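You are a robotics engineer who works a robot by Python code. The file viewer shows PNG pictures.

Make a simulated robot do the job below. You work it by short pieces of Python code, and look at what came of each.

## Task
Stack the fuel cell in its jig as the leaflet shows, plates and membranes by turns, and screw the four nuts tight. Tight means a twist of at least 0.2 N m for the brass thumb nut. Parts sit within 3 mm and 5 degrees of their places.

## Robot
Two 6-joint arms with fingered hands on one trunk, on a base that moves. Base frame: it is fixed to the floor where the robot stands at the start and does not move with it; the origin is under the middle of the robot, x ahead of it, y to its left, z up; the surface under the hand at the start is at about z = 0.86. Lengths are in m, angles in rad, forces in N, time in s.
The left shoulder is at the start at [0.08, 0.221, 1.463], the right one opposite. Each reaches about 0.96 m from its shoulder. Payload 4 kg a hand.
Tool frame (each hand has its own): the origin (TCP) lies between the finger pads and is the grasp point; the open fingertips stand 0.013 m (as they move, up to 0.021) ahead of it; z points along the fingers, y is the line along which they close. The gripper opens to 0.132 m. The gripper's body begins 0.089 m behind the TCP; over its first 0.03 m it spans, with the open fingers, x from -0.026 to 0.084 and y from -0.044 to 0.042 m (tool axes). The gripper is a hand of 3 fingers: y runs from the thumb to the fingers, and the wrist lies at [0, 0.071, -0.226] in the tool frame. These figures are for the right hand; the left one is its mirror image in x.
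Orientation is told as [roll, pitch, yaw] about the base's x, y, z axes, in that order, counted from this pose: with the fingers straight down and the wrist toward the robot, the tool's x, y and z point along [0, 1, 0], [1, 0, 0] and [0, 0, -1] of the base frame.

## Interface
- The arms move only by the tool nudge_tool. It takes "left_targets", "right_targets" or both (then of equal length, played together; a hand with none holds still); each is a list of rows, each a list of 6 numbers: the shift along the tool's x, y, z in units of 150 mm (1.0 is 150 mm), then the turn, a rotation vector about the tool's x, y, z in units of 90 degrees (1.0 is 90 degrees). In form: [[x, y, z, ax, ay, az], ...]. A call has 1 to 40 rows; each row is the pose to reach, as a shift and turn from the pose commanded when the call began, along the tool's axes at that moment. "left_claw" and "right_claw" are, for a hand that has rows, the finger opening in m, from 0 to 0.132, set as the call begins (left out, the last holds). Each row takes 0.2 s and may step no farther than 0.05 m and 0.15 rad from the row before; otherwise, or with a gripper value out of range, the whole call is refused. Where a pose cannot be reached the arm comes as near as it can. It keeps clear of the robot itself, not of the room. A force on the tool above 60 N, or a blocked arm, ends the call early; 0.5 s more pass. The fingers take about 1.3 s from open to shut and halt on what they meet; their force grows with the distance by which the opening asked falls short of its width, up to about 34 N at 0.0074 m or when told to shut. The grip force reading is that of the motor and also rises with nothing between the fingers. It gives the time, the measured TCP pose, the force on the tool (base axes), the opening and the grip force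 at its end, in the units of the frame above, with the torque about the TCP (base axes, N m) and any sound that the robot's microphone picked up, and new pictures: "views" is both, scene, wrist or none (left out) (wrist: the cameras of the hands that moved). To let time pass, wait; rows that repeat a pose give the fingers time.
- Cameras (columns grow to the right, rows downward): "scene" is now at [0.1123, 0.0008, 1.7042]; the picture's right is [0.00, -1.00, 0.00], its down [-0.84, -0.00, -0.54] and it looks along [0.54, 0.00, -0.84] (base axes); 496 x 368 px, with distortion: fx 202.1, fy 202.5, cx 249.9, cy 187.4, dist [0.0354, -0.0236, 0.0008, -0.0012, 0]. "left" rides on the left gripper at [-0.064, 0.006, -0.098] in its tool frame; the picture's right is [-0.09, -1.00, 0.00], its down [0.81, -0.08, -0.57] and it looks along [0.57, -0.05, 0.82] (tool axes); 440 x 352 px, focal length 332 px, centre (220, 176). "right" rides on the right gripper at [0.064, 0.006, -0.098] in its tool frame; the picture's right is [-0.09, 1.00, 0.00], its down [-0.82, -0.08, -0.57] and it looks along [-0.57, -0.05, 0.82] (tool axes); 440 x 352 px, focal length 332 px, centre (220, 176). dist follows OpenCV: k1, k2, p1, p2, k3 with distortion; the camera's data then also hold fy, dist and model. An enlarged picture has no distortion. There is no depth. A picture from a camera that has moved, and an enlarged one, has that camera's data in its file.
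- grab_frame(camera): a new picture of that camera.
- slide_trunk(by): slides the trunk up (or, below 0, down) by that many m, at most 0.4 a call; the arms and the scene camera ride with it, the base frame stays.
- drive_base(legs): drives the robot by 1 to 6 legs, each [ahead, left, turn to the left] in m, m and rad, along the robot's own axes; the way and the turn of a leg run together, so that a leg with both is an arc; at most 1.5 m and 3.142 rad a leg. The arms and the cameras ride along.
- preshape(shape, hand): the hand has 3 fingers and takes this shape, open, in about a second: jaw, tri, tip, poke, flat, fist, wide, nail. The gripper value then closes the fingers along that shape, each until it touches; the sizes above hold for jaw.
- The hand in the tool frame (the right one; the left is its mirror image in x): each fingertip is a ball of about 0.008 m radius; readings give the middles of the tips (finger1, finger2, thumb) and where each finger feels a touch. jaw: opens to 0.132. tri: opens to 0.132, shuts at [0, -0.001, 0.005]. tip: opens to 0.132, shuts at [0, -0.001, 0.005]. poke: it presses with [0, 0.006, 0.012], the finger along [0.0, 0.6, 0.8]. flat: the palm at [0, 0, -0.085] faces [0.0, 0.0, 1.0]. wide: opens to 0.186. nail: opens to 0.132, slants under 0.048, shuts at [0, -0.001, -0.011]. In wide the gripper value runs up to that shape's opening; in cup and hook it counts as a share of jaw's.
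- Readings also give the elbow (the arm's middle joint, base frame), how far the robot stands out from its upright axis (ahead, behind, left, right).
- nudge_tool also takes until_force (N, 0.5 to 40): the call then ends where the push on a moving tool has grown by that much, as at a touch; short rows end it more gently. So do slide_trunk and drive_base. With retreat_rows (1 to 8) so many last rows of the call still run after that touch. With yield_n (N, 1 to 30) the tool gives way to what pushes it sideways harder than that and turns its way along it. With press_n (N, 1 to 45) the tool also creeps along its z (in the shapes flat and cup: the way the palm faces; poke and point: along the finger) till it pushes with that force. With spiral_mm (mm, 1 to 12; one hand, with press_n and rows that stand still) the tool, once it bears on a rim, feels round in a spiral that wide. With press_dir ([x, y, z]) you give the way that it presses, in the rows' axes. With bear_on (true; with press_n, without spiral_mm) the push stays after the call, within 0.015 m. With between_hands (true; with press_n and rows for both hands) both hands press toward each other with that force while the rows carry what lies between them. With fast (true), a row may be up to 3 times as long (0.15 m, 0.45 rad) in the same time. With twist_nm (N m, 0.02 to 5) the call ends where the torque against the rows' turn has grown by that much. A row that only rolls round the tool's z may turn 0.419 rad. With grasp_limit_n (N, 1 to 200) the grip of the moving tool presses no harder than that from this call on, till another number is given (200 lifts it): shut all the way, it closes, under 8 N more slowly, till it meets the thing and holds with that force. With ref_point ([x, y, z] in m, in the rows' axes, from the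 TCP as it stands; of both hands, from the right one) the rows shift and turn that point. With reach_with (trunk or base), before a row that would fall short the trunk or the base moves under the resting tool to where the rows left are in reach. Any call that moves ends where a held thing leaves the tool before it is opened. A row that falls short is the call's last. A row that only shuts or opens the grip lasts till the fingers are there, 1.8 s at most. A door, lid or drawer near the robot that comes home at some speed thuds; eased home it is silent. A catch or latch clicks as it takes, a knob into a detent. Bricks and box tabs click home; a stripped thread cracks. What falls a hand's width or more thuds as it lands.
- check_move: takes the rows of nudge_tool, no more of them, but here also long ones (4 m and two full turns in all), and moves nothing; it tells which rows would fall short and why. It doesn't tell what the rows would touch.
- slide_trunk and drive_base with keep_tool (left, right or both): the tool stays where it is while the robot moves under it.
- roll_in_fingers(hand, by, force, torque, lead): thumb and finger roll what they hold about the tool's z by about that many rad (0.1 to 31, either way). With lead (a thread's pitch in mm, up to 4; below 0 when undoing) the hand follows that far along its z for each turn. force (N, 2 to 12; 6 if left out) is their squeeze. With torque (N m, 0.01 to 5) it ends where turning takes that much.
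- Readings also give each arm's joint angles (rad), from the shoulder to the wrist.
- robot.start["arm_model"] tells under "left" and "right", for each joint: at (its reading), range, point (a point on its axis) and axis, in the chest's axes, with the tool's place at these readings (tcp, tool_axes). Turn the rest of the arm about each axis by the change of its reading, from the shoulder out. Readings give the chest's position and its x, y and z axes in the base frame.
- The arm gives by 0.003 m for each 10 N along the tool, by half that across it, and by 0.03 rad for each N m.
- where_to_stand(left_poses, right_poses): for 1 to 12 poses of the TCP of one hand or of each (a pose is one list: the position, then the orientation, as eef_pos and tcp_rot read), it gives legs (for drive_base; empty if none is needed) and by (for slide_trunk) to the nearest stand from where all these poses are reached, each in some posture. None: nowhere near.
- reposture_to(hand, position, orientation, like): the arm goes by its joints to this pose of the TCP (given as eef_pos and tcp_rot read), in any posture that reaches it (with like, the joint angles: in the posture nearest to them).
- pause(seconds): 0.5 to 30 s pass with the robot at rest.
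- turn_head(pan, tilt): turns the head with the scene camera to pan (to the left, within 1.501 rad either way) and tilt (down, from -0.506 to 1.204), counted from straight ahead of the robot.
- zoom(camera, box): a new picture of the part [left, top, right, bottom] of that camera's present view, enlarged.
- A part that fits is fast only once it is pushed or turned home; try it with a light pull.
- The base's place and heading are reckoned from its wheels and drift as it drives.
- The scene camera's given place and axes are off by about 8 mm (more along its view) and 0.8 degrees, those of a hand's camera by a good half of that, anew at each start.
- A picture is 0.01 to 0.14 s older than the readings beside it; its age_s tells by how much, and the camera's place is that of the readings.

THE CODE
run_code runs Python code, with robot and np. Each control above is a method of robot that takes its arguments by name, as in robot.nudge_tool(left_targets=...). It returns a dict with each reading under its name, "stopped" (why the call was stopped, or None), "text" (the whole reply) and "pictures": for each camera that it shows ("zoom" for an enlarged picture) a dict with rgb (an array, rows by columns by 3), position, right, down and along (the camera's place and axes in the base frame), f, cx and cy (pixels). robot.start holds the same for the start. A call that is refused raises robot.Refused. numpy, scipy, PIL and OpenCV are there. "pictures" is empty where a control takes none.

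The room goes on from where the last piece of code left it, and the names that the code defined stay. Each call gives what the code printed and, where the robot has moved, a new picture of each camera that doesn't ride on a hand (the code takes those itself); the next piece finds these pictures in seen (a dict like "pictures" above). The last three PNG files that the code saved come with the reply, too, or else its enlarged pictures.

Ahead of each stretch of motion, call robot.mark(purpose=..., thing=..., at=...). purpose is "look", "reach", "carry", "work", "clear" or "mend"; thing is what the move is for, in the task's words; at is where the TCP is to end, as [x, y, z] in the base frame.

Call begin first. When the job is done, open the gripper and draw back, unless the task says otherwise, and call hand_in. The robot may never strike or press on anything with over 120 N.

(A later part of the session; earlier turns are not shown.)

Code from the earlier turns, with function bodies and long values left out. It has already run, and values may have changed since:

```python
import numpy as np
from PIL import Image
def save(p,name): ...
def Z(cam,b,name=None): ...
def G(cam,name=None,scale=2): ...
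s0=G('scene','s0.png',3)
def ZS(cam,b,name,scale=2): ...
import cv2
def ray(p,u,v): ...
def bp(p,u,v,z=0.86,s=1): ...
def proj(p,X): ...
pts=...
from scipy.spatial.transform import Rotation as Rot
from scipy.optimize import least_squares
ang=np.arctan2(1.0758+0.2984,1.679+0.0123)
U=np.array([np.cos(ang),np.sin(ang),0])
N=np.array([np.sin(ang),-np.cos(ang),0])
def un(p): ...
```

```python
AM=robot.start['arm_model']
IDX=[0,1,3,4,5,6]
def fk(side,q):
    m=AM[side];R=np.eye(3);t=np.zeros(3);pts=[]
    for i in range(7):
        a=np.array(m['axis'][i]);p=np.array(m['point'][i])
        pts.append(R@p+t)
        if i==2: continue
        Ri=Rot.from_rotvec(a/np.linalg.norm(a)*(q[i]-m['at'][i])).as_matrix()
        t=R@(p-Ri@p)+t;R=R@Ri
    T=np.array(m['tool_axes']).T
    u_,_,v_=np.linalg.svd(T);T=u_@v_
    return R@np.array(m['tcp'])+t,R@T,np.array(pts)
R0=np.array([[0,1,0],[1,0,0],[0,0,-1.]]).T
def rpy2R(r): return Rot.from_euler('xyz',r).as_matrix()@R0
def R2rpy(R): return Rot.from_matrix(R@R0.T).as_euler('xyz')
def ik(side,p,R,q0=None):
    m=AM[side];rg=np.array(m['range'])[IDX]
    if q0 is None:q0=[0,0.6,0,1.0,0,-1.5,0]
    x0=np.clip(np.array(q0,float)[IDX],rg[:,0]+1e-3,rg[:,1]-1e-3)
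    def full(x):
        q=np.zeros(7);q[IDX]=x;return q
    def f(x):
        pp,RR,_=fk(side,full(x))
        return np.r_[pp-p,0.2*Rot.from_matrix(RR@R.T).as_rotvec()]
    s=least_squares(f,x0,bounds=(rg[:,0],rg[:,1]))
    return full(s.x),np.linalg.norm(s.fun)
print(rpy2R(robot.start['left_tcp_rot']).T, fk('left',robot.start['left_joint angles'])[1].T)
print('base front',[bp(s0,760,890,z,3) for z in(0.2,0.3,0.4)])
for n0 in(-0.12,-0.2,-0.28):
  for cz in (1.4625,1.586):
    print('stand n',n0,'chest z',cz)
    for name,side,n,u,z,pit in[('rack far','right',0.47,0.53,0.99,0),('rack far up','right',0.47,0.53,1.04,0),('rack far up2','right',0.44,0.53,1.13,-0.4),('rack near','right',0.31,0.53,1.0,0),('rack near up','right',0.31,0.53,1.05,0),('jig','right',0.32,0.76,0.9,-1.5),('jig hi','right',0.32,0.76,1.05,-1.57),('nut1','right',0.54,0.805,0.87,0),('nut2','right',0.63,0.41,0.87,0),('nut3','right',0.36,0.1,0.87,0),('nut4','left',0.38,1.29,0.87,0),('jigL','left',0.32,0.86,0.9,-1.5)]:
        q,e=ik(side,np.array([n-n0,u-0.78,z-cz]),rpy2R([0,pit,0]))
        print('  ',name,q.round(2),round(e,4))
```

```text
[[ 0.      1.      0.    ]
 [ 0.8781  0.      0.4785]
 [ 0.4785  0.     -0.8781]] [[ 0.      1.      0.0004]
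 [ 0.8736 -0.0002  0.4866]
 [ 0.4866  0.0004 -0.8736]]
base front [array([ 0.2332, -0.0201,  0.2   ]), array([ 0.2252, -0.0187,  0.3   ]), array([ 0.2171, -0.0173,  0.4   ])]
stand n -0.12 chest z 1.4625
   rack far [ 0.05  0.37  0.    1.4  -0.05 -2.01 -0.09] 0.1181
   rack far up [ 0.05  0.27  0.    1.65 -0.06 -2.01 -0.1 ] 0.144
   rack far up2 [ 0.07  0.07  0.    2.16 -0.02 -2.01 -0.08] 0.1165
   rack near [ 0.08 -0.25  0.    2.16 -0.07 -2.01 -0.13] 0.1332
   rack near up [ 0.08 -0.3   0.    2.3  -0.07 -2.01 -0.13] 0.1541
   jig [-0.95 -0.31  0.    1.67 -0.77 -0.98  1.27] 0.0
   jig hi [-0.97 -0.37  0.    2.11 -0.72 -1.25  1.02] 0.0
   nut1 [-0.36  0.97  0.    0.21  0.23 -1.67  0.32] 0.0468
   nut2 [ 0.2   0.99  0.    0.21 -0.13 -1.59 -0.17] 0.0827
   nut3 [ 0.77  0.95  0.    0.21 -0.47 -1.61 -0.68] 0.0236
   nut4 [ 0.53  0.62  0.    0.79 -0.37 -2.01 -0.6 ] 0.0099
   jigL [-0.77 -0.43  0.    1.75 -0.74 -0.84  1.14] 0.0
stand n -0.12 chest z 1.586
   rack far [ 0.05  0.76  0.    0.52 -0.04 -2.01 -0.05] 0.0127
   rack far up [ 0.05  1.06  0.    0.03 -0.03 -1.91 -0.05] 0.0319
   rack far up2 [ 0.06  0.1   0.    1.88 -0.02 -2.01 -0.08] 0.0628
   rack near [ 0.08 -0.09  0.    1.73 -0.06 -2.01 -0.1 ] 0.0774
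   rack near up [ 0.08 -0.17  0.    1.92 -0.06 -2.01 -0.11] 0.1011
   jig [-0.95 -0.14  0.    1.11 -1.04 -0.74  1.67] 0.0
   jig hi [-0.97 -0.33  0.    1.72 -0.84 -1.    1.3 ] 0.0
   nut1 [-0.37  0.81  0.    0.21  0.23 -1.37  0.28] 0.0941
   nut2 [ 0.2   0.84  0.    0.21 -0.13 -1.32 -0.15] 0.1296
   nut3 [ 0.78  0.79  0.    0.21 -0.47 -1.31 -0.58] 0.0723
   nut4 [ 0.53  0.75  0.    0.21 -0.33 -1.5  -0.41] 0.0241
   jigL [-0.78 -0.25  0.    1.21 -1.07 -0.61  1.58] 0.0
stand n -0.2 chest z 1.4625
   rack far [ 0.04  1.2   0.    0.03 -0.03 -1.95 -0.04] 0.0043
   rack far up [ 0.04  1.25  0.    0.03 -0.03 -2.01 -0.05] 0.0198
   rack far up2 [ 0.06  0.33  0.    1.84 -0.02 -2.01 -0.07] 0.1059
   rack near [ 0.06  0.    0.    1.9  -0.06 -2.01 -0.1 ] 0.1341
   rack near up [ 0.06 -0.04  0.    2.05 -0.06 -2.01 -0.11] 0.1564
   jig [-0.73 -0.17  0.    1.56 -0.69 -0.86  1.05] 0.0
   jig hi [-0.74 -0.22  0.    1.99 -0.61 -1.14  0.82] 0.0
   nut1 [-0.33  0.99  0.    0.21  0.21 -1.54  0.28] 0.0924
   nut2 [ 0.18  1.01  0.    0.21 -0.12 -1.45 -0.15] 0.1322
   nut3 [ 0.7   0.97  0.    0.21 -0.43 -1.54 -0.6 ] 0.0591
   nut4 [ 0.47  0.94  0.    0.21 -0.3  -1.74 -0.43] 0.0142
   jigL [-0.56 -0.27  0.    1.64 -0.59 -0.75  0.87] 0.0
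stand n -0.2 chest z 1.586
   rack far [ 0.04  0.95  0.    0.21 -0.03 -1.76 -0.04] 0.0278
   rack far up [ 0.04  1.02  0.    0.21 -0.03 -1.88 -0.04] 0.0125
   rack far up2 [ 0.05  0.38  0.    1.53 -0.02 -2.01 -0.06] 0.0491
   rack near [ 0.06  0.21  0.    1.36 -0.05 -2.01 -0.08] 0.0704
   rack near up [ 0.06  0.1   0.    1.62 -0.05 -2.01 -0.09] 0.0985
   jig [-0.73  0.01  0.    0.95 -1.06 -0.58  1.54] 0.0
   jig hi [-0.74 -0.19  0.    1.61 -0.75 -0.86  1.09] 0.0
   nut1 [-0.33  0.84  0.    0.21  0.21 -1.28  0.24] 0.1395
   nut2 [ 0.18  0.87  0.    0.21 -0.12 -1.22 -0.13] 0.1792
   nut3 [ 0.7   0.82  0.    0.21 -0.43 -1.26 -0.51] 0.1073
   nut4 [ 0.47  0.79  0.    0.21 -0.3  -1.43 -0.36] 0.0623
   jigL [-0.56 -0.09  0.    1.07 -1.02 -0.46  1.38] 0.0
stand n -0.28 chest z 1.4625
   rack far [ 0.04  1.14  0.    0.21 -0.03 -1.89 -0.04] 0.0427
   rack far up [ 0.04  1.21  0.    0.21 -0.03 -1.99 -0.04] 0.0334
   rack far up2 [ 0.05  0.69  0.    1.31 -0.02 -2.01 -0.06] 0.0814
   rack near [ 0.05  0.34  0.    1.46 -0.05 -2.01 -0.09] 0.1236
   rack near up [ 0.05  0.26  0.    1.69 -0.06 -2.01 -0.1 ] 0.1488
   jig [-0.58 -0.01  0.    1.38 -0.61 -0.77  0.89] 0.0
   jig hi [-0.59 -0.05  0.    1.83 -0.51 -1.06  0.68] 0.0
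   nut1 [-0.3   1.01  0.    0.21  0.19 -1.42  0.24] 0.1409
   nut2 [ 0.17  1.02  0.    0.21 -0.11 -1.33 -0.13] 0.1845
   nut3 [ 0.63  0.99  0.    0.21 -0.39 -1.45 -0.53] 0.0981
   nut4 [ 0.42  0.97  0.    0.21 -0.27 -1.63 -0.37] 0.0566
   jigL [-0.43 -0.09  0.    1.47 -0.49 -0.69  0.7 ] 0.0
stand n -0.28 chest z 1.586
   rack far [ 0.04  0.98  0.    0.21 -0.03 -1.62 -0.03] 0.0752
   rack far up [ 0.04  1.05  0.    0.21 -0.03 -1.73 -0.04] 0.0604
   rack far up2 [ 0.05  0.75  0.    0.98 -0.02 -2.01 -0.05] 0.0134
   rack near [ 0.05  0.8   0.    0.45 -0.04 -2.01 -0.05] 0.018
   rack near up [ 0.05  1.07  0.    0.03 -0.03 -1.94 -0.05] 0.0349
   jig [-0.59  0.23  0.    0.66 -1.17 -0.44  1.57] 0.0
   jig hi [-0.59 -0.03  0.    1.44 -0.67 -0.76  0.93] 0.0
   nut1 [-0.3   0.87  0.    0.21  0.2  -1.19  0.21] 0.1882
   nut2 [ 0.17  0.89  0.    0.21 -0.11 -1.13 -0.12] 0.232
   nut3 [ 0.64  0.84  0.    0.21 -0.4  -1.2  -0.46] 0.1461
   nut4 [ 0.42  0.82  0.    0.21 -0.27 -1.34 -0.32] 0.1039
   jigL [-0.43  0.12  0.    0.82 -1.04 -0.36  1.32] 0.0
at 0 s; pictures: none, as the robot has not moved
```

```python
def rotv(a,t):
    a=np.asarray(a,float);a=a/np.linalg.norm(a);K=np.array([[0,-a[2],a[1]],[a[2],0,-a[0]],[-a[1],a[0],0]])
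    return np.eye(3)+np.sin(t)*K+(1-np.cos(t))*K@K
Rx=lambda t:rotv([1,0,0],t);Ry=lambda t:rotv([0,1,0],t);Rz=lambda t:rotv([0,0,1],t)
ZM={}
for s in('left','right'):
    p,R,P=fk(s,np.zeros(7))
    ax=[]
    m=AM[s]
    # axes at zero pose
    Rr=np.eye(3)
    for i in range(7):
        if i==2: ax.append(np.zeros(3));continue
        a=np.array(m['axis'][i]);ax.append(Rr@a);Rr=Rr@rotv(a,-m['at'][i])
    ZM[s]=dict(p=p,R=R,P=P,ax=np.array(ax),w=R.T@(P[5]-p))
    print(s,p,'\n',R.T,'\n',P,'\n',np.array(ax),ZM[s]['w'])
LIM=np.array(AM['left']['range'])
def aik(s,p,R):
    z=ZM[s];w=p+R@z['w'];S=z['P'][1]
    d=w-S;az=np.arctan2(d[1],d[0]);r=np.hypot(d[0],d[1]);h=-d[2]
    e=z['P'][3]-S;f=z['P'][5]-z['P'][3]
    L1=np.hypot(e[0],e[2]);L2=np.hypot(f[0],f[2]);o1=np.arctan2(e[0],-e[2]);o2=np.arctan2(f[0],-f[2])
    D=np.hypot(r,h);c=(D*D-L1*L1-L2*L2)/(2*L1*L2)
    if abs(c)>1: return [],D
    b=np.arccos(c);a1=np.arctan2(r,h)-np.arctan2(L2*np.sin(b),L1+L2*np.cos(b))
    q2=a1-o1;q4=a1+b-o2-q2;q1=az*np.sign(z['ax'][0][2])
    Ra=Rz(az)@Ry(-(q2+q4))
    M=Ra.T@R@z['R'].T   # = Rz(a)Ry(-q6)Rz(c)
    out=[]
    for sg in(1,-1):
        t=sg*np.arccos(np.clip(M[2,2],-1,1))
        a=np.arctan2(sg*M[1,2],sg*M[0,2]);cc=np.arctan2(sg*M[2,1],-sg*M[2,0])
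        out.append(np.array([q1,q2,0,q4,a*np.sign(z['ax'][4][2]),-t,cc*np.sign(z['ax'][6][2])]))
    return out,D
for s in('left','right'):
    q=np.array([0.3,0.4,0,1.2,0.7,-1.0,2.0]);p,R,_=fk(s,q);print(aik(s,p,R))
# rough places
print('L tabs',[un(bp(a_,u,v,1.0,2)) for a_,u,v in[]])
a=Z('scene',[150,85,233,147]);b=Z('scene',[195,125,278,187]);c=Z('scene',[210,150,293,212])
for z in(0.98,1.0,1.02):
  print(z,'steel',[un(bp(a,u,v,z,2)) for u,v in[(142,297),(412,180)]],'cu',[un(bp(a,u,v,z,2)) for u,v in[(527,213),(577,193)]])
  print(z,'yel',[un(bp(c,u,v,z,2)) for u,v in[(297,422),(538,262)]],'green',[un(bp(c,u,v,z,2)) for u,v in[(370,40),(650,312),(425,8),(705,270)]])
print('bottoms',[un(bp(c,u,v,0.868,2)) for u,v in[(372,680),(585,530),(632,496),(680,460)]])
print('jig',[un(bp(b,u,v,0.885,2)) for u,v in[(252,497),(422,396),(198,172),(245,540),(482,402),(215,135)]],[un(bp(b,u,v,0.872,2)) for u,v in[(130,458),(322,240)]])
```

```text
left [ 0.1688  0.2207 -0.9344] 
 [[ 0.      1.      0.0004]
 [ 0.7634 -0.0003  0.6459]
 [ 0.6459  0.0003 -0.7634]] 
 [[ 0.0737  0.2203  0.1041]
 [ 0.0742  0.2203  0.0005]
 [ 0.0746  0.2203 -0.1119]
 [ 0.1137  0.2204 -0.3743]
 [ 0.0762  0.2205 -0.4838]
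 [ 0.0771  0.2206 -0.7165]
 [ 0.0774  0.2206 -0.7864]] 
 [[-0.004  -0.0003  1.    ]
 [ 0.     -1.     -0.0004]
 [ 0.      0.      0.    ]
 [ 0.     -1.     -0.0004]
 [-0.0041 -0.0004  1.    ]
 [-0.     -1.     -0.0004]
 [-0.004  -0.0004  1.    ]] [-0.      0.0707 -0.2256]
right [ 0.1688 -0.221  -0.9345] 
 [[ 0.0001  1.      0.0004]
 [ 0.7634 -0.0004  0.6459]
 [ 0.6459  0.0003 -0.7634]] 
 [[ 0.0737 -0.2214  0.104 ]
 [ 0.0742 -0.2213  0.0004]
 [ 0.0746 -0.2213 -0.1121]
 [ 0.1136 -0.2212 -0.3744]
 [ 0.0761 -0.2212 -0.484 ]
 [ 0.0771 -0.2211 -0.7166]
 [ 0.0774 -0.221  -0.7866]] 
 [[ 0.004   0.0003 -1.    ]
 [-0.0001 -1.     -0.0004]
 [ 0.      0.      0.    ]
 [-0.0001 -1.     -0.0004]
 [ 0.0041  0.0005 -1.    ]
 [-0.0001 -1.     -0.0004]
 [ 0.004   0.0004 -1.    ]] [ 0.      0.0707 -0.2256]
([array([ 0.2993,  0.3999,  0.    ,  1.2001,  0.7063, -0.9946,  1.9952]), array([ 0.2993,  0.3999,  0.    ,  1.2001, -2.4353,  0.9946, -1.1464])], np.float64(0.6348557052195457))
([array([ 0.2992,  0.3998,  0.    ,  1.1999,  0.7073, -0.995 ,  1.9952]), array([ 0.2992,  0.3998,  0.    ,  1.1999, -2.4343,  0.995 , -1.1464])], np.float64(0.6347783185467499))
L tabs []
0.98 steel [array([0.3026, 1.1562, 0.98  ]), array([0.4455, 1.1562, 0.98  ])] cu [array([0.4758, 1.0981, 0.98  ]), array([0.5028, 1.0965, 0.98  ])]
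0.98 yel [array([0.318 , 0.4968, 0.98  ]), array([0.4312, 0.4975, 0.98  ])] green [array([0.4499, 0.6251, 0.98  ]), array([0.4487, 0.4537, 0.98  ]), array([0.4776, 0.6248, 0.98  ]), array([0.4775, 0.4554, 0.98  ])]
1.0 steel [array([0.2962, 1.1266, 1.    ]), array([0.4351, 1.1267, 1.    ])] cu [array([0.4646, 1.0702, 1.    ]), array([0.4909, 1.0687, 1.    ])]
1.0 yel [array([0.3112, 0.4855, 1.    ]), array([0.4213, 0.4862, 1.    ])] green [array([0.4394, 0.6102, 1.    ]), array([0.4382, 0.4436, 1.    ]), array([0.4664, 0.6099, 1.    ]), array([0.4662, 0.4452, 1.    ])]
1.02 steel [array([0.2898, 1.0971, 1.02  ]), array([0.4248, 1.0972, 1.02  ])] cu [array([0.4534, 1.0423, 1.02  ]), array([0.4789, 1.0408, 1.02  ])]
1.02 yel [array([0.3043, 0.4742, 1.02  ]), array([0.4113, 0.4749, 1.02  ])] green [array([0.4289, 0.5954, 1.02  ]), array([0.4278, 0.4335, 1.02  ]), array([0.4551, 0.5951, 1.02  ]), array([0.455, 0.435, 1.02 ])]
bottoms [array([0.3075, 0.4457, 0.868 ]), array([0.4156, 0.4453, 0.868 ]), array([0.4408, 0.4455, 0.868 ]), array([0.4675, 0.4462, 0.868 ])]
jig [array([0.3443, 0.7024, 0.885 ]), array([0.4347, 0.7024, 0.885 ]), array([0.4338, 0.8818, 0.885 ]), array([0.329 , 0.6848, 0.885 ]), array([0.4533, 0.6829, 0.885 ]), array([0.4538, 0.8976, 0.885 ])] [array([0.3189, 0.7643, 0.872 ]), array([0.4604, 0.8198, 0.872 ])]
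at 0 s; pictures: 016_zoom.png, 017_zoom.png, 018_zoom.png
```

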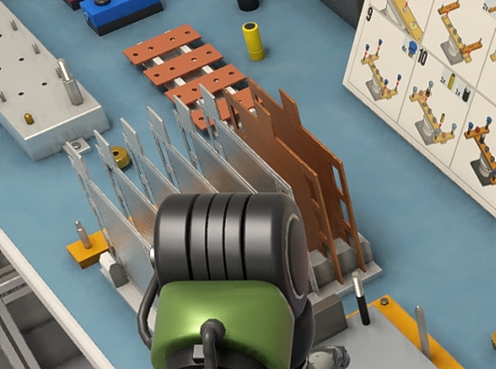

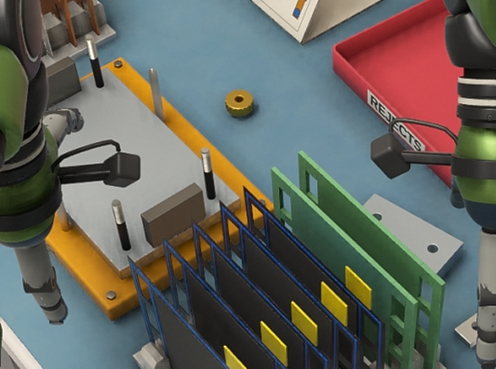

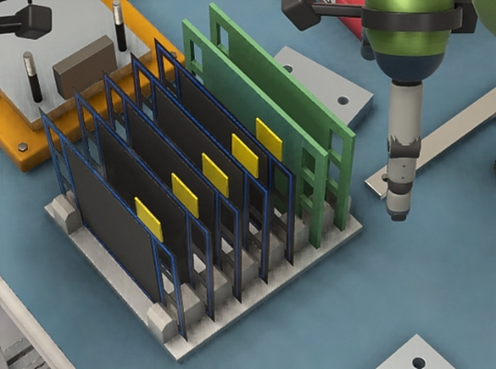

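```python
# table frame T: x=n (away from the aisle), y=u (left), z up
def toolR(pitch,flip,yaw=0): return Rz(yaw)@Ry(pitch)@R0@(Rz(np.pi) if flip else np.eye(3))
def marg(q):
    mm=np.minimum(q-LIM[:,0],LIM[:,1]-q);mm[2]=9;mm[3]=min(q[3]-0.35,LIM[3,1]-q[3]);return mm.min()
def sols(s,stand,p,R):
    n0,u0,h,cz=stand
    Rb=Rz(h);pp=Rb.T@(np.array(p)-[n0,u0,cz]);o,D=aik(s,pp,Rb.T@R)
    return o
def best(s,stand,p,R):
    o=sols(s,stand,p,R)
    return max([marg(q) for q in o]) if o else -1
def poses(s):
    if s=='right':
        pk=[(0.308,0.485,1.0),(0.308,0.485,1.06),(0.416,0.485,1.0),(0.416,0.485,1.06),(0.468,0.53,0.985),(0.468,0.53,1.05),(0.44,0.53,1.08)];pl=[(0.315,0.748,0.905),(0.335,0.79,0.905),(0.315,0.748,0.98),(0.28,0.748,0.905)]
    else:
        pk=[(0.295,1.105,1.0),(0.295,1.105,1.06),(0.43,1.105,1.0),(0.43,1.105,1.06),(0.484,1.06,1.0),(0.484,1.06,1.06),(0.457,1.06,1.08)];pl=[(0.315,0.84,0.905),(0.315,0.80,0.905),(0.315,0.84,0.98),(0.28,0.84,0.905)]
    return pk,pl
def score(s,stand,flip):
    pk,pl=poses(s)
    m=9
    for p in pk:
        m=min(m,best(s,stand,p,toolR(0,flip)))
        if m<-0.05:return m
    for p in pl: m=min(m,best(s,stand,p,toolR(-1.35,flip)))
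    return m
import itertools,time
t=time.time();res=[]
for n0,u0,h,cz in itertools.product(np.arange(-0.3,-0.05,0.05),np.arange(0.3,1.3,0.05),np.radians(np.arange(-60,61,15)),(1.3,1.38,1.46,1.52,1.58)):
    st=(n0,u0,h,cz)
    r=[score('right',st,f) for f in(0,1)];l=[score('left',st,f) for f in(0,1)]
    res.append((*st,*l,*r))
res=np.array(res);print(time.time()-t)
for fl in(0,1):
  for fr in(0,1):
    sc=np.minimum(res[:,4+fl],res[:,6+fr]);print('flipL',fl,'flipR',fr);print(res[np.argsort(-sc)[:5]].round(2))
for j in range(4,8): print(j);print(res[np.argsort(-res[:,j])[:3]].round(2))
```

```text
29.163917064666748
flipL 0 flipR 0
[[-0.2   1.1   0.26  1.58 -0.07 -1.   -0.06 -1.  ]
 [-0.2   0.45 -0.52  1.46 -0.07  0.06 -0.08 -1.  ]
 [-0.3   0.75  0.    1.58 -0.06 -1.   -0.08 -1.  ]
 [-0.15  0.55 -0.79  1.52 -0.07 -0.14 -0.09 -1.  ]
 [-0.1   0.55 -0.79  1.58 -0.06 -0.24 -0.09 -1.  ]]
flipL 0 flipR 1
[[-0.15  0.7   0.79  1.52 -0.06 -1.   -0.55  0.03]
 [-0.1   0.6   0.79  1.52 -0.07 -1.   -0.59 -0.05]
 [-0.2   0.65  0.26  1.58 -0.08 -1.   -0.39 -0.06]
 [-0.15  0.7  -1.05  1.58 -0.08 -0.36 -1.   -0.06]
 [-0.3   0.9   0.26  1.52 -0.08 -0.08 -0.28 -0.01]]
flipL 1 flipR 0
[[-0.15  0.85 -0.79  1.52 -0.5   0.02 -0.06 -1.  ]
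 [-0.15  0.9   1.05  1.58 -1.   -0.07 -0.07 -0.34]
 [-0.2   1.1   0.26  1.52 -0.26 -0.07 -0.06  0.3 ]
 [-0.2   0.9   1.05  1.58 -1.   -0.07 -0.08 -0.24]
 [-0.2   0.45 -0.52  1.46 -0.07  0.06 -0.08 -1.  ]]
flipL 1 flipR 1
[[-0.2   0.5   0.26  1.38 -0.32  0.21 -0.77  0.13]
 [-0.2   1.1  -0.26  1.38 -0.76  0.11 -0.26  0.23]
 [-0.15  1.05  0.    1.38 -0.8   0.11 -0.51  0.14]
 [-0.15  0.55  0.    1.38 -0.53  0.1  -0.8   0.1 ]
 [-0.25  0.5   0.    1.3  -0.46  0.2  -0.77  0.1 ]]
4
[[-0.2   0.5  -0.52  1.52 -0.05  0.13 -1.   -1.  ]
 [-0.2   0.5  -0.52  1.58 -0.05 -1.   -1.   -1.  ]
 [-0.1   0.45 -0.79  1.52 -0.05 -0.28 -0.14 -1.  ]]
5
[[-0.2   0.45 -0.26  1.46 -0.12  0.39 -0.33 -1.  ]
 [-0.1   0.45  0.26  1.46 -0.2   0.39 -0.55 -1.  ]
 [-0.15  0.45  0.    1.46 -0.19  0.38 -0.49 -1.  ]]
6
[[-0.1   1.2   0.26  1.46 -0.39 -1.   -0.05  0.09]
 [-0.1   1.2   0.26  1.52 -0.25 -1.   -0.05  0.09]
 [-0.15  1.1   0.52  1.58 -0.25 -1.   -0.05 -1.  ]]
7
[[-0.2   1.15  0.26  1.46 -0.34 -1.   -0.08  0.42]
 [-0.1   1.15 -0.26  1.46 -0.54 -1.   -0.16  0.41]
 [-0.15  1.15  0.    1.46 -0.49 -1.   -0.15  0.41]]
at 0 s; pictures: none, as the robot has not moved
```

```python
def toolB(pitch,beta,yaw=0): return Rz(yaw)@Ry(pitch)@R0@Rz(np.pi)@Ry(beta)
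def score2(s,stand,beta):
    pk,pl=poses(s)
    A=[sols(s,stand,p,toolB(0,beta)) for p in pk]+[sols(s,stand,p,toolB(-1.35,beta)) for p in pl]
    if any(len(a)==0 for a in A): return -1,None
    Q=[max(a,key=marg) for a in A]
    return min(marg(q) for q in Q),Q
for u0 in(0.5,0.55,0.6,0.65,0.7,0.79):
  for n0,cz in((-0.2,1.38),(-0.15,1.42),(-0.25,1.33)):
    st=(n0,u0,0,cz)
    print(st,[(s,[round(score2(s,st,np.radians(b))[0],2) for b in(-25,-15,0,15,25)]) for s in('left','right')])
```

```text
(-0.2, 0.5, 0, 1.38) [('left', [np.float64(0.28), np.float64(-0.13), np.float64(0.26), np.float64(0.21), np.float64(0.13)]), ('right', [np.float64(0.29), np.float64(0.19), -1, -1, -1])]
(-0.15, 0.5, 0, 1.42) [('left', [np.float64(0.18), np.float64(-0.05), np.float64(0.27), np.float64(0.2), np.float64(0.17)]), ('right', [np.float64(0.23), -1, -1, -1, -1])]
(-0.25, 0.5, 0, 1.33) [('left', [np.float64(0.4), np.float64(-0.14), np.float64(0.25), np.float64(-0.03), -1]), ('right', [np.float64(0.28), np.float64(0.22), -1, -1, -1])]
(-0.2, 0.55, 0, 1.38) [('left', [np.float64(0.37), np.float64(0.13), np.float64(0.05), np.float64(0.18), np.float64(0.17)]), ('right', [np.float64(0.2), np.float64(0.18), np.float64(0.09), -1, -1])]
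(-0.15, 0.55, 0, 1.42) [('left', [np.float64(0.4), np.float64(0.07), np.float64(0.07), np.float64(0.18), np.float64(0.15)]), ('right', [np.float64(0.2), np.float64(0.19), -1, -1, -1])]
(-0.25, 0.55, 0, 1.33) [('left', [np.float64(0.34), np.float64(0.21), np.float64(0.06), np.float64(0.19), np.float64(0.12)]), ('right', [np.float64(0.21), np.float64(0.17), np.float64(0.07), -1, -1])]
(-0.2, 0.6, 0, 1.38) [('left', [np.float64(0.29), np.float64(0.28), np.float64(-0.01), np.float64(0.17), np.float64(0.16)]), ('right', [np.float64(0.12), np.float64(0.09), np.float64(0.02), -1, -1])]
(-0.15, 0.6, 0, 1.42) [('left', [np.float64(0.32), np.float64(0.3), np.float64(0.0), np.float64(0.17), np.float64(0.14)]), ('right', [np.float64(0.11), np.float64(0.1), np.float64(0.04), -1, -1])]
(-0.25, 0.6, 0, 1.33) [('left', [np.float64(0.28), np.float64(0.25), np.float64(-0.01), np.float64(0.16), np.float64(0.16)]), ('right', [np.float64(0.13), np.float64(0.09), np.float64(0.0), np.float64(0.11), -1])]
(-0.2, 0.65, 0, 1.38) [('left', [np.float64(0.22), np.float64(0.2), np.float64(0.06), np.float64(0.15), np.float64(0.15)]), ('right', [np.float64(0.07), np.float64(0.01), np.float64(-0.06), np.float64(0.07), np.float64(-0.04)])]
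(-0.15, 0.65, 0, 1.42) [('left', [np.float64(0.23), np.float64(0.22), np.float64(0.07), np.float64(0.09), np.float64(0.15)]), ('right', [np.float64(0.06), np.float64(-0.0), np.float64(-0.04), np.float64(0.09), -1])]
(-0.25, 0.65, 0, 1.33) [('left', [np.float64(0.21), np.float64(0.18), np.float64(0.07), np.float64(0.14), np.float64(0.15)]), ('right', [np.float64(0.08), np.float64(0.02), np.float64(-0.07), np.float64(0.06), np.float64(0.18)])]
(-0.2, 0.7, 0, 1.38) [('left', [np.float64(0.14), np.float64(0.12), np.float64(0.06), np.float64(-0.12), np.float64(0.16)]), ('right', [np.float64(0.11), np.float64(-0.02), np.float64(-0.13), np.float64(0.01), np.float64(0.19)])]
(-0.15, 0.7, 0, 1.42) [('left', [np.float64(0.14), np.float64(0.13), np.float64(0.08), np.float64(-0.05), np.float64(0.17)]), ('right', [np.float64(0.11), np.float64(-0.03), np.float64(-0.13), np.float64(0.02), np.float64(0.2)])]
(-0.25, 0.7, 0, 1.33) [('left', [np.float64(0.14), np.float64(0.11), np.float64(0.04), np.float64(-0.09), np.float64(0.15)]), ('right', [np.float64(0.07), np.float64(-0.01), np.float64(-0.13), np.float64(-0.0), np.float64(0.18)])]
(-0.2, 0.79, 0, 1.38) [('left', [np.float64(0.1), np.float64(-0.02), np.float64(-0.07), np.float64(0.05), np.float64(-0.12)]), ('right', [np.float64(-0.11), np.float64(0.04), np.float64(-0.09), np.float64(-0.04), np.float64(0.08)])]
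(-0.15, 0.79, 0, 1.42) [('left', [np.float64(0.08), np.float64(-0.03), np.float64(-0.06), np.float64(0.06), np.float64(-0.12)]), ('right', [np.float64(-0.14), np.float64(0.05), np.float64(-0.08), np.float64(-0.05), np.float64(0.07)])]
(-0.25, 0.79, 0, 1.33) [('left', [np.float64(0.1), np.float64(-0.02), np.float64(-0.08), np.float64(0.04), np.float64(-0.07)]), ('right', [np.float64(-0.08), np.float64(0.03), np.float64(-0.09), np.float64(-0.03), np.float64(0.1)])]
at 0 s; pictures: none, as the robot has not moved
```

```python
res=[]
for n0,u0,h,cz in itertools.product(np.arange(-0.26,-0.09,0.04),np.r_[np.arange(0.44,0.6,0.02),np.arange(1.0,1.16,0.02)],np.radians(np.arange(-30,31,10)),(1.26,1.3,1.34,1.38,1.42)):
    st=(n0,u0,h,cz)
    res.append((*st,score2('left',st,0)[0],score2('right',st,0)[0]))
res=np.array(res);sc=res[:,4:].min(1)
print(res[np.argsort(-sc)[:12]].round(2))
m=res[:,1]<0.7
print(res[m][np.argsort(-sc[m])[:12]].round(2))
m=(res[:,1]<0.7)&(abs(res[:,2])<0.01)
print(res[m][np.argsort(-sc[m])[:6]].round(2))
for st in[(-0.18,0.52,0,1.34)]:
    for s in('left','right'):
        pk,pl=poses(s)
        for p in pk: print(s,p,[q.round(2) for q in sols(s,st,p,toolB(0,0))])
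        for p in pl: print(s,p,[q.round(2) for q in sols(s,st,p,toolB(-1.35,0))])
```

```text
[[-0.18  0.52  0.17  1.38  0.16  0.12]
 [-0.18  1.06  0.    1.38  0.12  0.17]
 [-0.14  0.54  0.    1.38  0.15  0.12]
 [-0.22  0.52  0.    1.34  0.2   0.11]
 [-0.18  1.08 -0.17  1.38  0.11  0.19]
 [-0.22  1.08  0.    1.34  0.11  0.23]
 [-0.18  0.54  0.    1.38  0.14  0.11]
 [-0.14  1.06  0.    1.38  0.11  0.17]
 [-0.14  1.04  0.17  1.38  0.11  0.12]
 [-0.18  1.06  0.17  1.34  0.1   0.1 ]
 [-0.1   1.02  0.17  1.42  0.1   0.13]
 [-0.26  1.08 -0.17  1.34  0.1   0.17]]
[[-0.18  0.52  0.17  1.38  0.16  0.12]
 [-0.14  0.54  0.    1.38  0.15  0.12]
 [-0.22  0.52  0.    1.34  0.2   0.11]
 [-0.18  0.54  0.    1.38  0.14  0.11]
 [-0.14  0.56 -0.17  1.38  0.09  0.09]
 [-0.26  0.52  0.    1.3   0.2   0.09]
 [-0.18  0.52  0.35  1.38  0.11  0.09]
 [-0.18  0.5   0.35  1.38  0.21  0.09]
 [-0.18  0.48  0.35  1.38  0.22  0.09]
 [-0.22  0.54  0.    1.34  0.14  0.09]
 [-0.14  0.52  0.35  1.42  0.11  0.09]
 [-0.26  0.54  0.    1.34  0.11  0.09]]
[[-0.14  0.54  0.    1.38  0.15  0.12]
 [-0.22  0.52  0.    1.34  0.2   0.11]
 [-0.18  0.54  0.    1.38  0.14  0.11]
 [-0.26  0.52  0.    1.3   0.2   0.09]
 [-0.22  0.54  0.    1.34  0.14  0.09]
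 [-0.26  0.54  0.    1.34  0.11  0.09]]
left (0.295, 1.105, 1.0) [array([ 0.84,  0.49,  0.  ,  1.8 ,  0.51, -1.75,  2.54]), array([ 0.84,  0.49,  0.  ,  1.8 , -2.63,  1.75, -0.6 ])]
left (0.295, 1.105, 1.06) [array([ 0.84,  0.59,  0.  ,  1.84,  0.52, -1.87,  2.61]), array([ 0.84,  0.59,  0.  ,  1.84, -2.62,  1.87, -0.53])]
left (0.43, 1.105, 1.0) [array([ 0.67,  0.72,  0.  ,  1.38,  0.41, -1.52,  2.58]), array([ 0.67,  0.72,  0.  ,  1.38, -2.73,  1.52, -0.56])]
left (0.43, 1.105, 1.06) [array([ 0.67,  0.8 ,  0.  ,  1.42,  0.41, -1.63,  2.63]), array([ 0.67,  0.8 ,  0.  ,  1.42, -2.73,  1.63, -0.51])]
left (0.484, 1.06, 1.0) [array([ 0.55,  0.77,  0.  ,  1.28,  0.35, -1.44,  2.65]), array([ 0.55,  0.77,  0.  ,  1.28, -2.79,  1.44, -0.49])]
left (0.484, 1.06, 1.06) [array([ 0.55,  0.85,  0.  ,  1.33,  0.35, -1.55,  2.69]), array([ 0.55,  0.85,  0.  ,  1.33, -2.8 ,  1.55, -0.45])]
left (0.457, 1.06, 1.08) [array([ 0.58,  0.82,  0.  ,  1.45,  0.36, -1.65,  2.71]), array([ 0.58,  0.82,  0.  ,  1.45, -2.78,  1.65, -0.43])]
left (0.315, 0.84, 0.905) [array([ 0.49, -0.43,  0.  ,  1.82,  2.53, -0.82,  0.69]), array([ 0.49, -0.43,  0.  ,  1.82, -0.61,  0.82, -2.45])]
left (0.315, 0.8, 0.905) [array([ 0.31, -0.47,  0.  ,  1.84,  2.73, -0.74,  0.46]), array([ 0.31, -0.47,  0.  ,  1.84, -0.41,  0.74, -2.68])]
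left (0.315, 0.84, 0.98) [array([ 0.49, -0.46,  0.  ,  2.06,  2.38, -0.66,  0.89]), array([ 0.49, -0.46,  0.  ,  2.06, -0.76,  0.66, -2.25])]
left (0.28, 0.84, 0.905) [array([ 0.59, -0.5 ,  0.  ,  1.86,  2.46, -0.9 ,  0.76]), array([ 0.59, -0.5 ,  0.  ,  1.86, -0.68,  0.9 , -2.38])]
right (0.308, 0.485, 1.0) [array([-0.5 ,  0.27,  0.  ,  2.16, -0.32, -1.78, -2.82]), array([-0.5 ,  0.27,  0.  ,  2.16,  2.82,  1.78,  0.32])]
right (0.308, 0.485, 1.06) [array([-0.5 ,  0.4 ,  0.  ,  2.2 , -0.34, -1.94, -2.87]), array([-0.5 ,  0.4 ,  0.  ,  2.2 ,  2.8 ,  1.94,  0.27])]
right (0.416, 0.485, 1.0) [array([-0.39,  0.48,  0.  ,  1.82, -0.25, -1.63, -2.85]), array([-0.39,  0.48,  0.  ,  1.82,  2.89,  1.63,  0.29])]
right (0.416, 0.485, 1.06) [array([-0.39,  0.58,  0.  ,  1.86, -0.25, -1.77, -2.89]), array([-0.39,  0.58,  0.  ,  1.86,  2.89,  1.77,  0.25])]
right (0.468, 0.53, 0.985) [array([-0.43,  0.61,  0.  ,  1.54, -0.27, -1.49, -2.78]), array([-0.43,  0.61,  0.  ,  1.54,  2.87,  1.49,  0.36])]
right (0.468, 0.53, 1.05) [array([-0.43,  0.7 ,  0.  ,  1.59, -0.27, -1.63, -2.82]), array([-0.43,  0.7 ,  0.  ,  1.59,  2.87,  1.63,  0.32])]
right (0.44, 0.53, 1.08) [array([-0.45,  0.7 ,  0.  ,  1.7 , -0.29, -1.74, -2.84]), array([-0.45,  0.7 ,  0.  ,  1.7 ,  2.85,  1.74,  0.3 ])]
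right (0.315, 0.748, 0.905) [array([-1.18,  0.34,  0.  ,  1.  , -2.14, -1.35, -1.17]), array([-1.18,  0.34,  0.  ,  1.  ,  1.  ,  1.35,  1.97])]
right (0.335, 0.79, 0.905) [array([-1.18,  0.53,  0.  ,  0.69, -2.16, -1.41, -1.07]), array([-1.18,  0.53,  0.  ,  0.69,  0.98,  1.41,  2.07])]
right (0.315, 0.748, 0.98) [array([-1.18,  0.29,  0.  ,  1.3 , -2.08, -1.22, -1.4 ]), array([-1.18,  0.29,  0.  ,  1.3 ,  1.06,  1.22,  1.75])]
right (0.28, 0.748, 0.905) [array([-1.25,  0.3 ,  0.  ,  1.06, -2.12, -1.39, -1.23]), array([-1.25,  0.3 ,  0.  ,  1.06,  1.02,  1.39,  1.91])]
at 0 s; pictures: none, as the robot has not moved
```

```python
from scipy.interpolate import PchipInterpolator, CubicSpline
from scipy.spatial.transform import Slerp, RotationSpline
RT=np.stack([N,U,[0,0,1]],1)   # table -> base
last=dict(robot.start)
def upd(r):
    global last
    last={**last,**{k:v for k,v in r.items() if k!='pictures'}};return r
def meas(s): return np.array(last[s+'_eef_pos'],float),rpy2R(last[s+'_tcp_rot'])
def measT(s):
    p,R=meas(s);return RT.T@p,RT.T@R
CMD={s:meas(s) for s in('left','right')}
def chest(): return np.array(last['chest position']),np.array(last['chest axes']).T
def ikpath(s,path,q0=None,verbose=True,ch=None):
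    cp,cR=ch or chest();q=np.array(q0 if q0 is not None else last[s+'_joint angles']);Q=[]
    for p,R in path:
        o,D=aik(s,cR.T@(p-cp),cR.T@R)
        if not o: print('unreachable',p,D);Q.append(q*np.nan);continue
        o=[x+2*np.pi*np.round((q-x)/(2*np.pi)) for x in o]
        q=min(o,key=lambda x:np.abs(x-q).sum());Q.append(q)
    Q=np.array(Q)
    if verbose:
        mm=np.minimum(Q-LIM[:,0],LIM[:,1]-Q);mm[:,2]=9
        print(s,'rows',len(Q),'min margins',np.nanmin(mm,0).round(2),'max step',np.nanmax(np.abs(np.diff(Q,axis=0)),0).round(2) if len(Q)>1 else '','end',Q[-1].round(2))
    return Q
def dense(fn,M=400): return [fn(t) for t in np.linspace(0,1,M+1)]
def resample(D,n=None,dp=0.04,dr=0.13,ease=(True,True)):
    # D dense list of (p,R); returns rows at nearly even cost with gentle ends
    c=[0]
    for (p0,R0_),(p1,R1) in zip(D[:-1],D[1:]):
        a=np.linalg.norm(p1-p0)/dp;b=Rot.from_matrix(R1@R0_.T).magnitude()/dr
        c.append(c[-1]+max(a,b)+1e-9)
    c=np.array(c);L=c[-1]
    def prof(n):
        w=np.ones(n)
        if n>3:
            if ease[0]: w[0]=0.45;w[1]=0.85
            if ease[1]: w[-1]=0.35;w[-2]=0.7
        return w
    if n is None:
        n=1
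        while prof(n).sum()<L:n+=1
    w=prof(n);sv=np.cumsum(w)/w.sum()*L
    out=[]
    for x in sv:
        f=np.interp(x,c,np.arange(len(c)));i=min(int(f),len(D)-2);f-=i
        p=D[i][0]*(1-f)+D[i+1][0]*f
        R=Rot.from_rotvec(f*Rot.from_matrix(D[i+1][1]@D[i][1].T).as_rotvec()).as_matrix()@D[i][1]
        out.append((p,R))
    return out
def rows(s,path):
    p0,R_=CMD[s];out=[]
    for p,R in path:
        out.append([float(x) for x in np.r_[R_.T@(p-p0)/0.15,Rot.from_matrix(R_.T@R).as_rotvec()/(np.pi/2)]])
    return out
def report(r,sides=('left','right')):
    if r.get('stopped'): print('STOPPED',r['stopped'])
    for s in sides:
        p,R=meas(s)
        print(s,'T',RT.T@p,'err mm',(RT.T@(p-CMD[s][0])*1000).round(1),'rot',(RT.T@Rot.from_matrix(R@CMD[s][1].T).as_rotvec()).round(3),'gap',last[s+'_finger_gap'],'grip',last[s+'_grip_force'],'F',(RT.T@np.array(last[s+'_ft_force'])).round(1),'q',np.round(last[s+'_joint angles'],2))
    extra=[l for l in r['text'].split('\n') if not any(l.startswith(k) for k in('left_eef','right_eef','left_tcp','right_tcp','left_ft','right_ft','left_mom','right_mom','left_finger_gap','right_finger_gap','left_grip','right_grip','left_shape','right_shape','left_fingertips','right_fingertips','left_joint','right_joint','left_elbow','right_elbow','trunk travel','robot x','stands out','chest','head pan'))]
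    print(' | '.join(extra))
def go(left=None,right=None,lc=None,rc=None,quiet=False,**kw):
    a={}
    if left is not None and right is not None:
        n=max(len(left),len(right));left=left+[left[-1]]*(n-len(left));right=right+[right[-1]]*(n-len(right))
    if left is not None:
        a['left_targets']=rows('left',left)
        if lc is not None:a['left_claw']=lc
    if right is not None:
        a['right_targets']=rows('right',right)
        if rc is not None:a['right_claw']=rc
    r=upd(robot.nudge_tool(**a,**kw))
    sd=[]
    for s,pa in(('left',left),('right',right)):
        if pa is not None:
            sd.append(s)
            CMD[s]=pa[-1] if not (r.get('stopped') or 'press_n' in kw) else meas(s)
    if not quiet or r.get('stopped'): report(r,sd)
    return r
def check(left=None,right=None):
    a={}
    if left is not None and right is not None:
        n=max(len(left),len(right));left=left+[left[-1]]*(n-len(left));right=right+[right[-1]]*(n-len(right))
    if left is not None:a['left_targets']=rows('left',left)
    if right is not None:a['right_targets']=rows('right',right)
    r=robot.check_move(**a);print(r['text']);return r
def ss(t,a=0,b=1):
    x=np.clip((t-a)/(b-a),0,1);return x*x*(3-2*x)
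# first move, in the base frame
pR0,RR0=CMD['right'];pL0,RL0=CMD['left']
pR1=np.array([0.60,0.03,1.20]);pL1=np.array([0.60,0.53,1.20])
for sg in(1,-1):
    def fR(t):
        p=pR0+(pR1-pR0)*np.array([ss(t,0.15,1),ss(t,0.25,1),0.55*ss(t,0,0.35)+0.45*ss(t,0.3,1)])
        return p,Ry(-0.55*ss(t,0,0.25)+0.3*ss(t,0.4,1))@Rz(sg*np.pi*ss(t,0.1,1))@RR0
    def fL(t):
        p=pL0+(pL1-pL0)*np.array([ss(t,0.15,1),ss(t,0.2,1),0.55*ss(t,0,0.35)+0.45*ss(t,0.3,1)])
        return p,Ry(-0.499-0.35*ss(t,0,0.25)+0.6*ss(t,0.4,1))@Rz(sg*np.pi*ss(t,0.1,1))@R0
    print(sg);ikpath('right',resample(dense(fR)));ikpath('left',resample(dense(fL)))
```

```text
1
right rows 30 min margins [ 1.29  1.23  9.    0.58  1.89 -0.29  0.21] max step [0.02 0.13 0.   0.3  0.11 0.06 0.15] end [-0.57  0.53  0.    1.93 -0.45 -1.58 -2.8 ]
left rows 29 min margins [1.2  1.54 9.   0.72 1.85 0.04 0.29] max step [0.04 0.06 0.   0.15 0.09 0.03 0.12] end [ 0.66  0.6   0.    1.8   0.53 -1.56  2.71]
-1
right rows 30 min margins [ 1.3   1.23  9.    0.55  2.23 -0.25 -0.49] max step [0.03 0.13 0.   0.3  0.11 0.07 0.15] end [-0.57  0.53  0.    1.93 -0.45 -1.58  3.49]
left rows 29 min margins [ 1.2   1.44  9.    0.55  2.23  0.04 -0.57] max step [0.05 0.06 0.   0.15 0.11 0.07 0.17] end [ 0.66  0.6   0.    1.8   0.53 -1.56 -3.57]
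at 0 s; pictures: none, as the robot has not moved
```

```python
def fR(t):
    p=pR0+(pR1-pR0)*np.array([ss(t,0.15,1),ss(t,0.25,1),0.42*ss(t,0,0.35)+0.58*ss(t,0.3,1)])
    return p,Ry(-0.85*ss(t,0,0.27)+0.6*ss(t,0.35,1))@Rz(np.pi*ss(t,0.1,1))@RR0
def fL(t):
    p=pL0+(pL1-pL0)*np.array([ss(t,0.15,1),ss(t,0.2,1),0.5*ss(t,0,0.35)+0.5*ss(t,0.3,1)])
    return p,Ry(-0.499-0.35*ss(t,0,0.25)+0.6*ss(t,0.4,1))@Rz(np.pi*ss(t,0.1,1))@RL0@Rot.from_matrix(RL0.T@Ry(-0.499)@R0).as_matrix()@np.eye(3) if False else Ry(-0.35*ss(t,0,0.25)+0.6*ss(t,0.4,1))@Ry(-0.499)@Rz(np.pi*ss(t,0.1,1))@Ry(0.499)@RL0
PR=resample(dense(fR));PL=resample(dense(fL),n=len(PR))
Q=ikpath('right',PR);print(Q[:12].round(2));ikpath('left',PL);check(PL,PR)
```

```text
right rows 32 min margins [ 1.28  1.23  9.    0.57  1.83 -0.21  0.21] max step [0.03 0.13 0.   0.29 0.1  0.06 0.13] end [-0.57  0.53  0.    1.93 -0.45 -1.58 -2.8 ]
[[-0.18  0.93  0.    0.6   0.13 -2.17  0.21]
 [-0.18  0.8   0.    0.89  0.12 -2.22  0.23]
 [-0.19  0.69  0.    1.12  0.09 -2.21  0.23]
 [-0.21  0.6   0.    1.3   0.06 -2.18  0.22]
 [-0.22  0.53  0.    1.44  0.01 -2.12  0.19]
 [-0.24  0.46  0.    1.56 -0.05 -2.06  0.15]
 [-0.26  0.4   0.    1.65 -0.13 -2.    0.09]
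 [-0.28  0.37  0.    1.71 -0.22 -1.97 -0.  ]
 [-0.3   0.37  0.    1.73 -0.32 -1.98 -0.12]
 [-0.33  0.37  0.    1.74 -0.42 -1.99 -0.24]
 [-0.36  0.37  0.    1.75 -0.51 -1.97 -0.35]
 [-0.38  0.36  0.    1.75 -0.6  -1.96 -0.46]]
left rows 32 min margins [1.2  1.53 9.   0.72 1.85 0.05 0.29] max step [0.04 0.06 0.   0.14 0.08 0.03 0.11] end [ 0.66  0.6   0.    1.8   0.53 -1.56  2.71]
right hand would fall short: row 1, 2, 3, 4, 5, 6, 7, 8, 9, 10, 11, 12, 13, 14, 15, 16, 17, 18, 19, 20, 21, 22, 23, 24, 25, 26, 27, 28, 29, 30, 31, 32 (row 1: joint 3 at its end (1 is at the shoulder); short by 0.004 m and 0.052 rad; another posture of the arm reaches the last pose; with reach_with the robot looks for a place from which the rows are in reach)
left fingertips at the last pose, as now bent (base frame): [[0.528, 0.542, 1.178], [0.528, 0.518, 1.178], [0.672, 0.53, 1.216]]
right fingertips at the last pose, as now bent (base frame): [[0.526, 0.016, 1.177], [0.526, 0.04, 1.177], [0.67, 0.028, 1.216]]
at 0 s; pictures: scene
```

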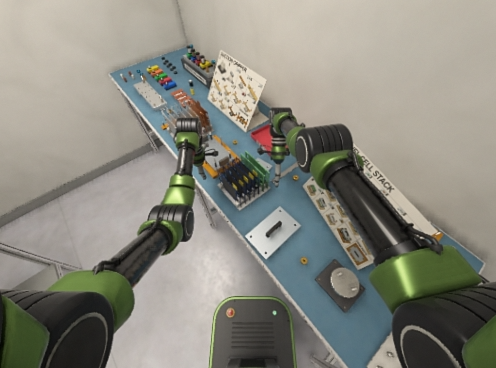

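```python
def fkB(s,q,ch=None):
    cp,cR=ch or chest();p,R,P=fk(s,q);return cp+cR@p,cR@R
def jfn(s,Qk,tk=None):
    Qk=np.array(Qk,float);tk=tk if tk is not None else np.linspace(0,1,len(Qk));f=PchipInterpolator(tk,Qk,axis=0)
    return lambda t:fkB(s,f(t))
q0=np.array(last['right_joint angles'])
f0=jfn('right',[q0,[-0.18,1.0,0,0.6,0.117,-1.85,0.17],[-0.3,0.5,0,1.6,-0.35,-1.85,-0.3],[-0.45,0.45,0,1.85,-0.75,-1.75,-1.5],[-0.57,0.53,0,1.93,-0.45,-1.58,-2.8]],[0,0.1,0.3,0.65,1])
p00,R00=f0(0);print(p00-pR0,Rot.from_matrix(RR0@R00.T).as_rotvec())
def fR(t):
    p,R=f0(t);w=1-ss(t,0,0.5)
    return p+w*(pR0-p00),Rot.from_rotvec(w*Rot.from_matrix(RR0@R00.T).as_rotvec()).as_matrix()@R
PR=resample(dense(fR));PL=resample(dense(fL),n=len(PR))
for p,R in PR: print(RT.T@p,R[:,2])
check(PL,PR)
```

```text
[-0.0027 -0.0014  0.0019] [-0.0002  0.0048  0.0003]
[0.5151 0.4739 0.9888] [ 0.0508  0.0084 -0.9987]
[0.5299 0.5015 0.9969] [ 0.1575  0.0266 -0.9872]
[0.5443 0.5302 1.0099] [ 0.2804  0.0485 -0.9587]
[0.5543 0.5532 1.0262] [ 0.3983  0.0712 -0.9145]
[0.5576 0.5648 1.0405] [ 0.5054  0.086  -0.8586]
[0.5559 0.5648 1.0502] [ 0.5905  0.0878 -0.8023]
[0.551  0.5581 1.0595] [ 0.6582  0.0865 -0.7479]
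[0.5441 0.5471 1.07  ] [ 0.7125  0.0856 -0.6965]
[0.5356 0.534  1.0823] [ 0.7548  0.0876 -0.6501]
[0.5261 0.522  1.0967] [ 0.7841  0.0962 -0.6131]
[0.5165 0.5186 1.113 ] [ 0.7954  0.1204 -0.594 ]
[0.5076 0.517  1.1264] [ 0.7951  0.1462 -0.5887]
[0.4992 0.5145 1.1365] [ 0.7866  0.1683 -0.5941]
[0.4911 0.5115 1.1439] [ 0.7711  0.1861 -0.609 ]
[0.4832 0.508  1.149 ] [ 0.7491  0.1995 -0.6317]
[0.4753 0.5042 1.1524] [ 0.7213  0.2084 -0.6606]
[0.4673 0.5002 1.1544] [ 0.688   0.2133 -0.6937]
[0.4588 0.4962 1.1555] [ 0.6496  0.2149 -0.7293]
[0.4497 0.4922 1.1558] [ 0.6065  0.2144 -0.7656]
[0.4397 0.4885 1.1556] [ 0.5593  0.2134 -0.801 ]
[0.4292 0.4852 1.1559] [ 0.5103  0.2104 -0.8338]
[0.4194 0.4822 1.1573] [ 0.4629  0.2024 -0.863 ]
[0.4101 0.4795 1.1596] [ 0.4181  0.1896 -0.8884]
[0.4015 0.4774 1.1628] [ 0.377   0.1726 -0.91  ]
[0.3935 0.4759 1.1667] [ 0.3406  0.152  -0.9279]
[0.386  0.4751 1.1712] [ 0.3096  0.1285 -0.9421]
[0.379  0.4752 1.1762] [ 0.285  0.103 -0.953]
[0.3725 0.4763 1.1817] [ 0.2672  0.0766 -0.9606]
[0.3662 0.4785 1.1875] [ 0.2565  0.0505 -0.9652]
[0.36   0.4818 1.1936] [ 0.2533  0.0257 -0.9671]
[0.3557 0.4848 1.1981] [ 0.2554  0.0099 -0.9668]
[0.3535 0.4865 1.2003] [ 0.2577  0.0027 -0.9662]
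right hand would fall short: row 32 (row 32: joint 5 at its end (1 is at the shoulder); short by 0.004 m and 5.236 rad; another posture of the arm reaches the last pose; with reach_with the robot looks for a place from which the rows are in reach)
left fingertips at the last pose, as now bent (base frame): [[0.528, 0.542, 1.178], [0.528, 0.518, 1.178], [0.672, 0.53, 1.216]]
right fingertips at the last pose, as now bent (base frame): [[0.526, 0.018, 1.177], [0.526, 0.042, 1.177], [0.67, 0.031, 1.217]]
at 0 s; pictures: scene
```

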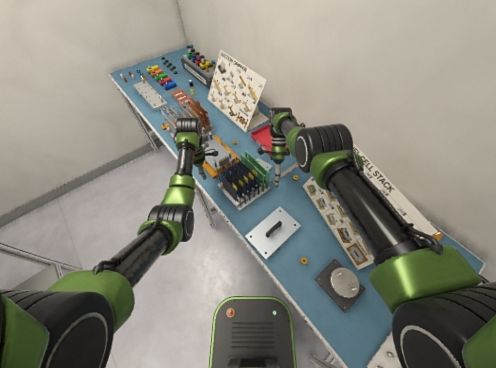

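```python
def rows(s,path):
    p0,R_=CMD[s];out=[];prev=np.zeros(3)
    for p,R in path:
        v=Rot.from_matrix(R_.T@R).as_rotvec();a=np.linalg.norm(v)
        if a>1:
            v2=v*(a-2*np.pi)/a
            if np.linalg.norm(v2-prev)<np.linalg.norm(v-prev): v=v2
        prev=v
        out.append([float(x) for x in np.r_[R_.T@(p-p0)/0.15,v/(np.pi/2)]])
    return out
r=check(PL,PR)
if 'short' not in r['text']:
    robot.mark(purpose='reach',thing='racks of plates and membranes',at=[0.6,0.03,1.2])
    r=go(PL,PR,lc=0.016,rc=0.016)
    print(r['text'])
```

```text
every row is in reach
left fingertips at the last pose, as now bent (base frame): [[0.528, 0.542, 1.178], [0.528, 0.518, 1.178], [0.672, 0.53, 1.216]]
right fingertips at the last pose, as now bent (base frame): [[0.526, 0.018, 1.177], [0.526, 0.042, 1.177], [0.67, 0.031, 1.217]]
left T [-0.0344  0.7977  1.2009] err mm [-1.4 -2.2  0.9] rot [-0.    -0.004 -0.004] gap 0.0171 grip 0.1 F [0.4 0.  0.4] q [ 0.67  0.59  0.    1.82  0.53 -1.58  2.72]
right T [0.3525 0.4813 1.2009] err mm [-1.  -5.3  0.6] rot [ 0.003 -0.    -0.   ] gap 0.0162 grip 0.1 F [ 0.2 -0.9  0.6] q [-0.57  0.52  0.    1.96 -0.45 -1.59 -2.8 ]
clock: 7.8 | left joints allow a turn about the tool's z of: [1.047, -0.175] | right joints allow a turn about the tool's z of: [1.047, -0.175]
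clock: 7.8
left_eef_pos: [0.5974, 0.5297, 1.2009]
left_tcp_rot: [0.003, 0.251, 3.138]
left_ft_force: [0.3, -0.3, 0.4]
left_moment: [0.06, 0.01, -0.03]
left_finger_gap: 0.0171
left_grip_force: 0.1
left_shape: jaw
left_fingertips: [[-0.0125, 0.0157, 0.0049], [0.0114, 0.0161, 0.0047], [-0.0003, -0.0165, 0.0041]]
left_joint angles: [0.668, 0.593, 0.0, 1.819, 0.532, -1.581, 2.716]
left_elbow: [0.2689, 0.3666, 1.1762]
right_eef_pos: [0.5958, 0.0299, 1.2009]
right_tcp_rot: [-0.002, 0.263, -3.133]
right_ft_force: [-0.6, -0.7, 0.6]
right_moment: [0.01, -0.04, 0.05]
right_finger_gap: 0.0162
right_grip_force: 0.1
right_shape: jaw
right_fingertips: [[0.0123, 0.0153, 0.0044], [-0.0121, 0.0159, 0.0047], [0.0002, -0.0164, 0.0035]]
right_joint angles: [-0.571, 0.515, 0.0, 1.963, -0.452, -1.59, -2.805]
right_elbow: [0.2628, -0.0995, 1.155]
left joints allow a turn about the tool's z of: [1.047, -0.175]
right joints allow a turn about the tool's z of: [1.047, -0.175]
trunk travel left (down, up): [-0.716, 0.124]
robot x, y, heading: [0.0048, 0.0019, -0.001]
stands out: [0.649, 0.29, 0.619, 0.318]
chest position: [0.0039, 0.0018, 1.4631]
chest axes: [[1.0, 0.0, -0.0027], [0.0, 1.0, -0.0015], [0.0027, 0.0015, 1.0]]
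head pan, tilt: [0.002, 0.997]
at 8 s; pictures: scene
```

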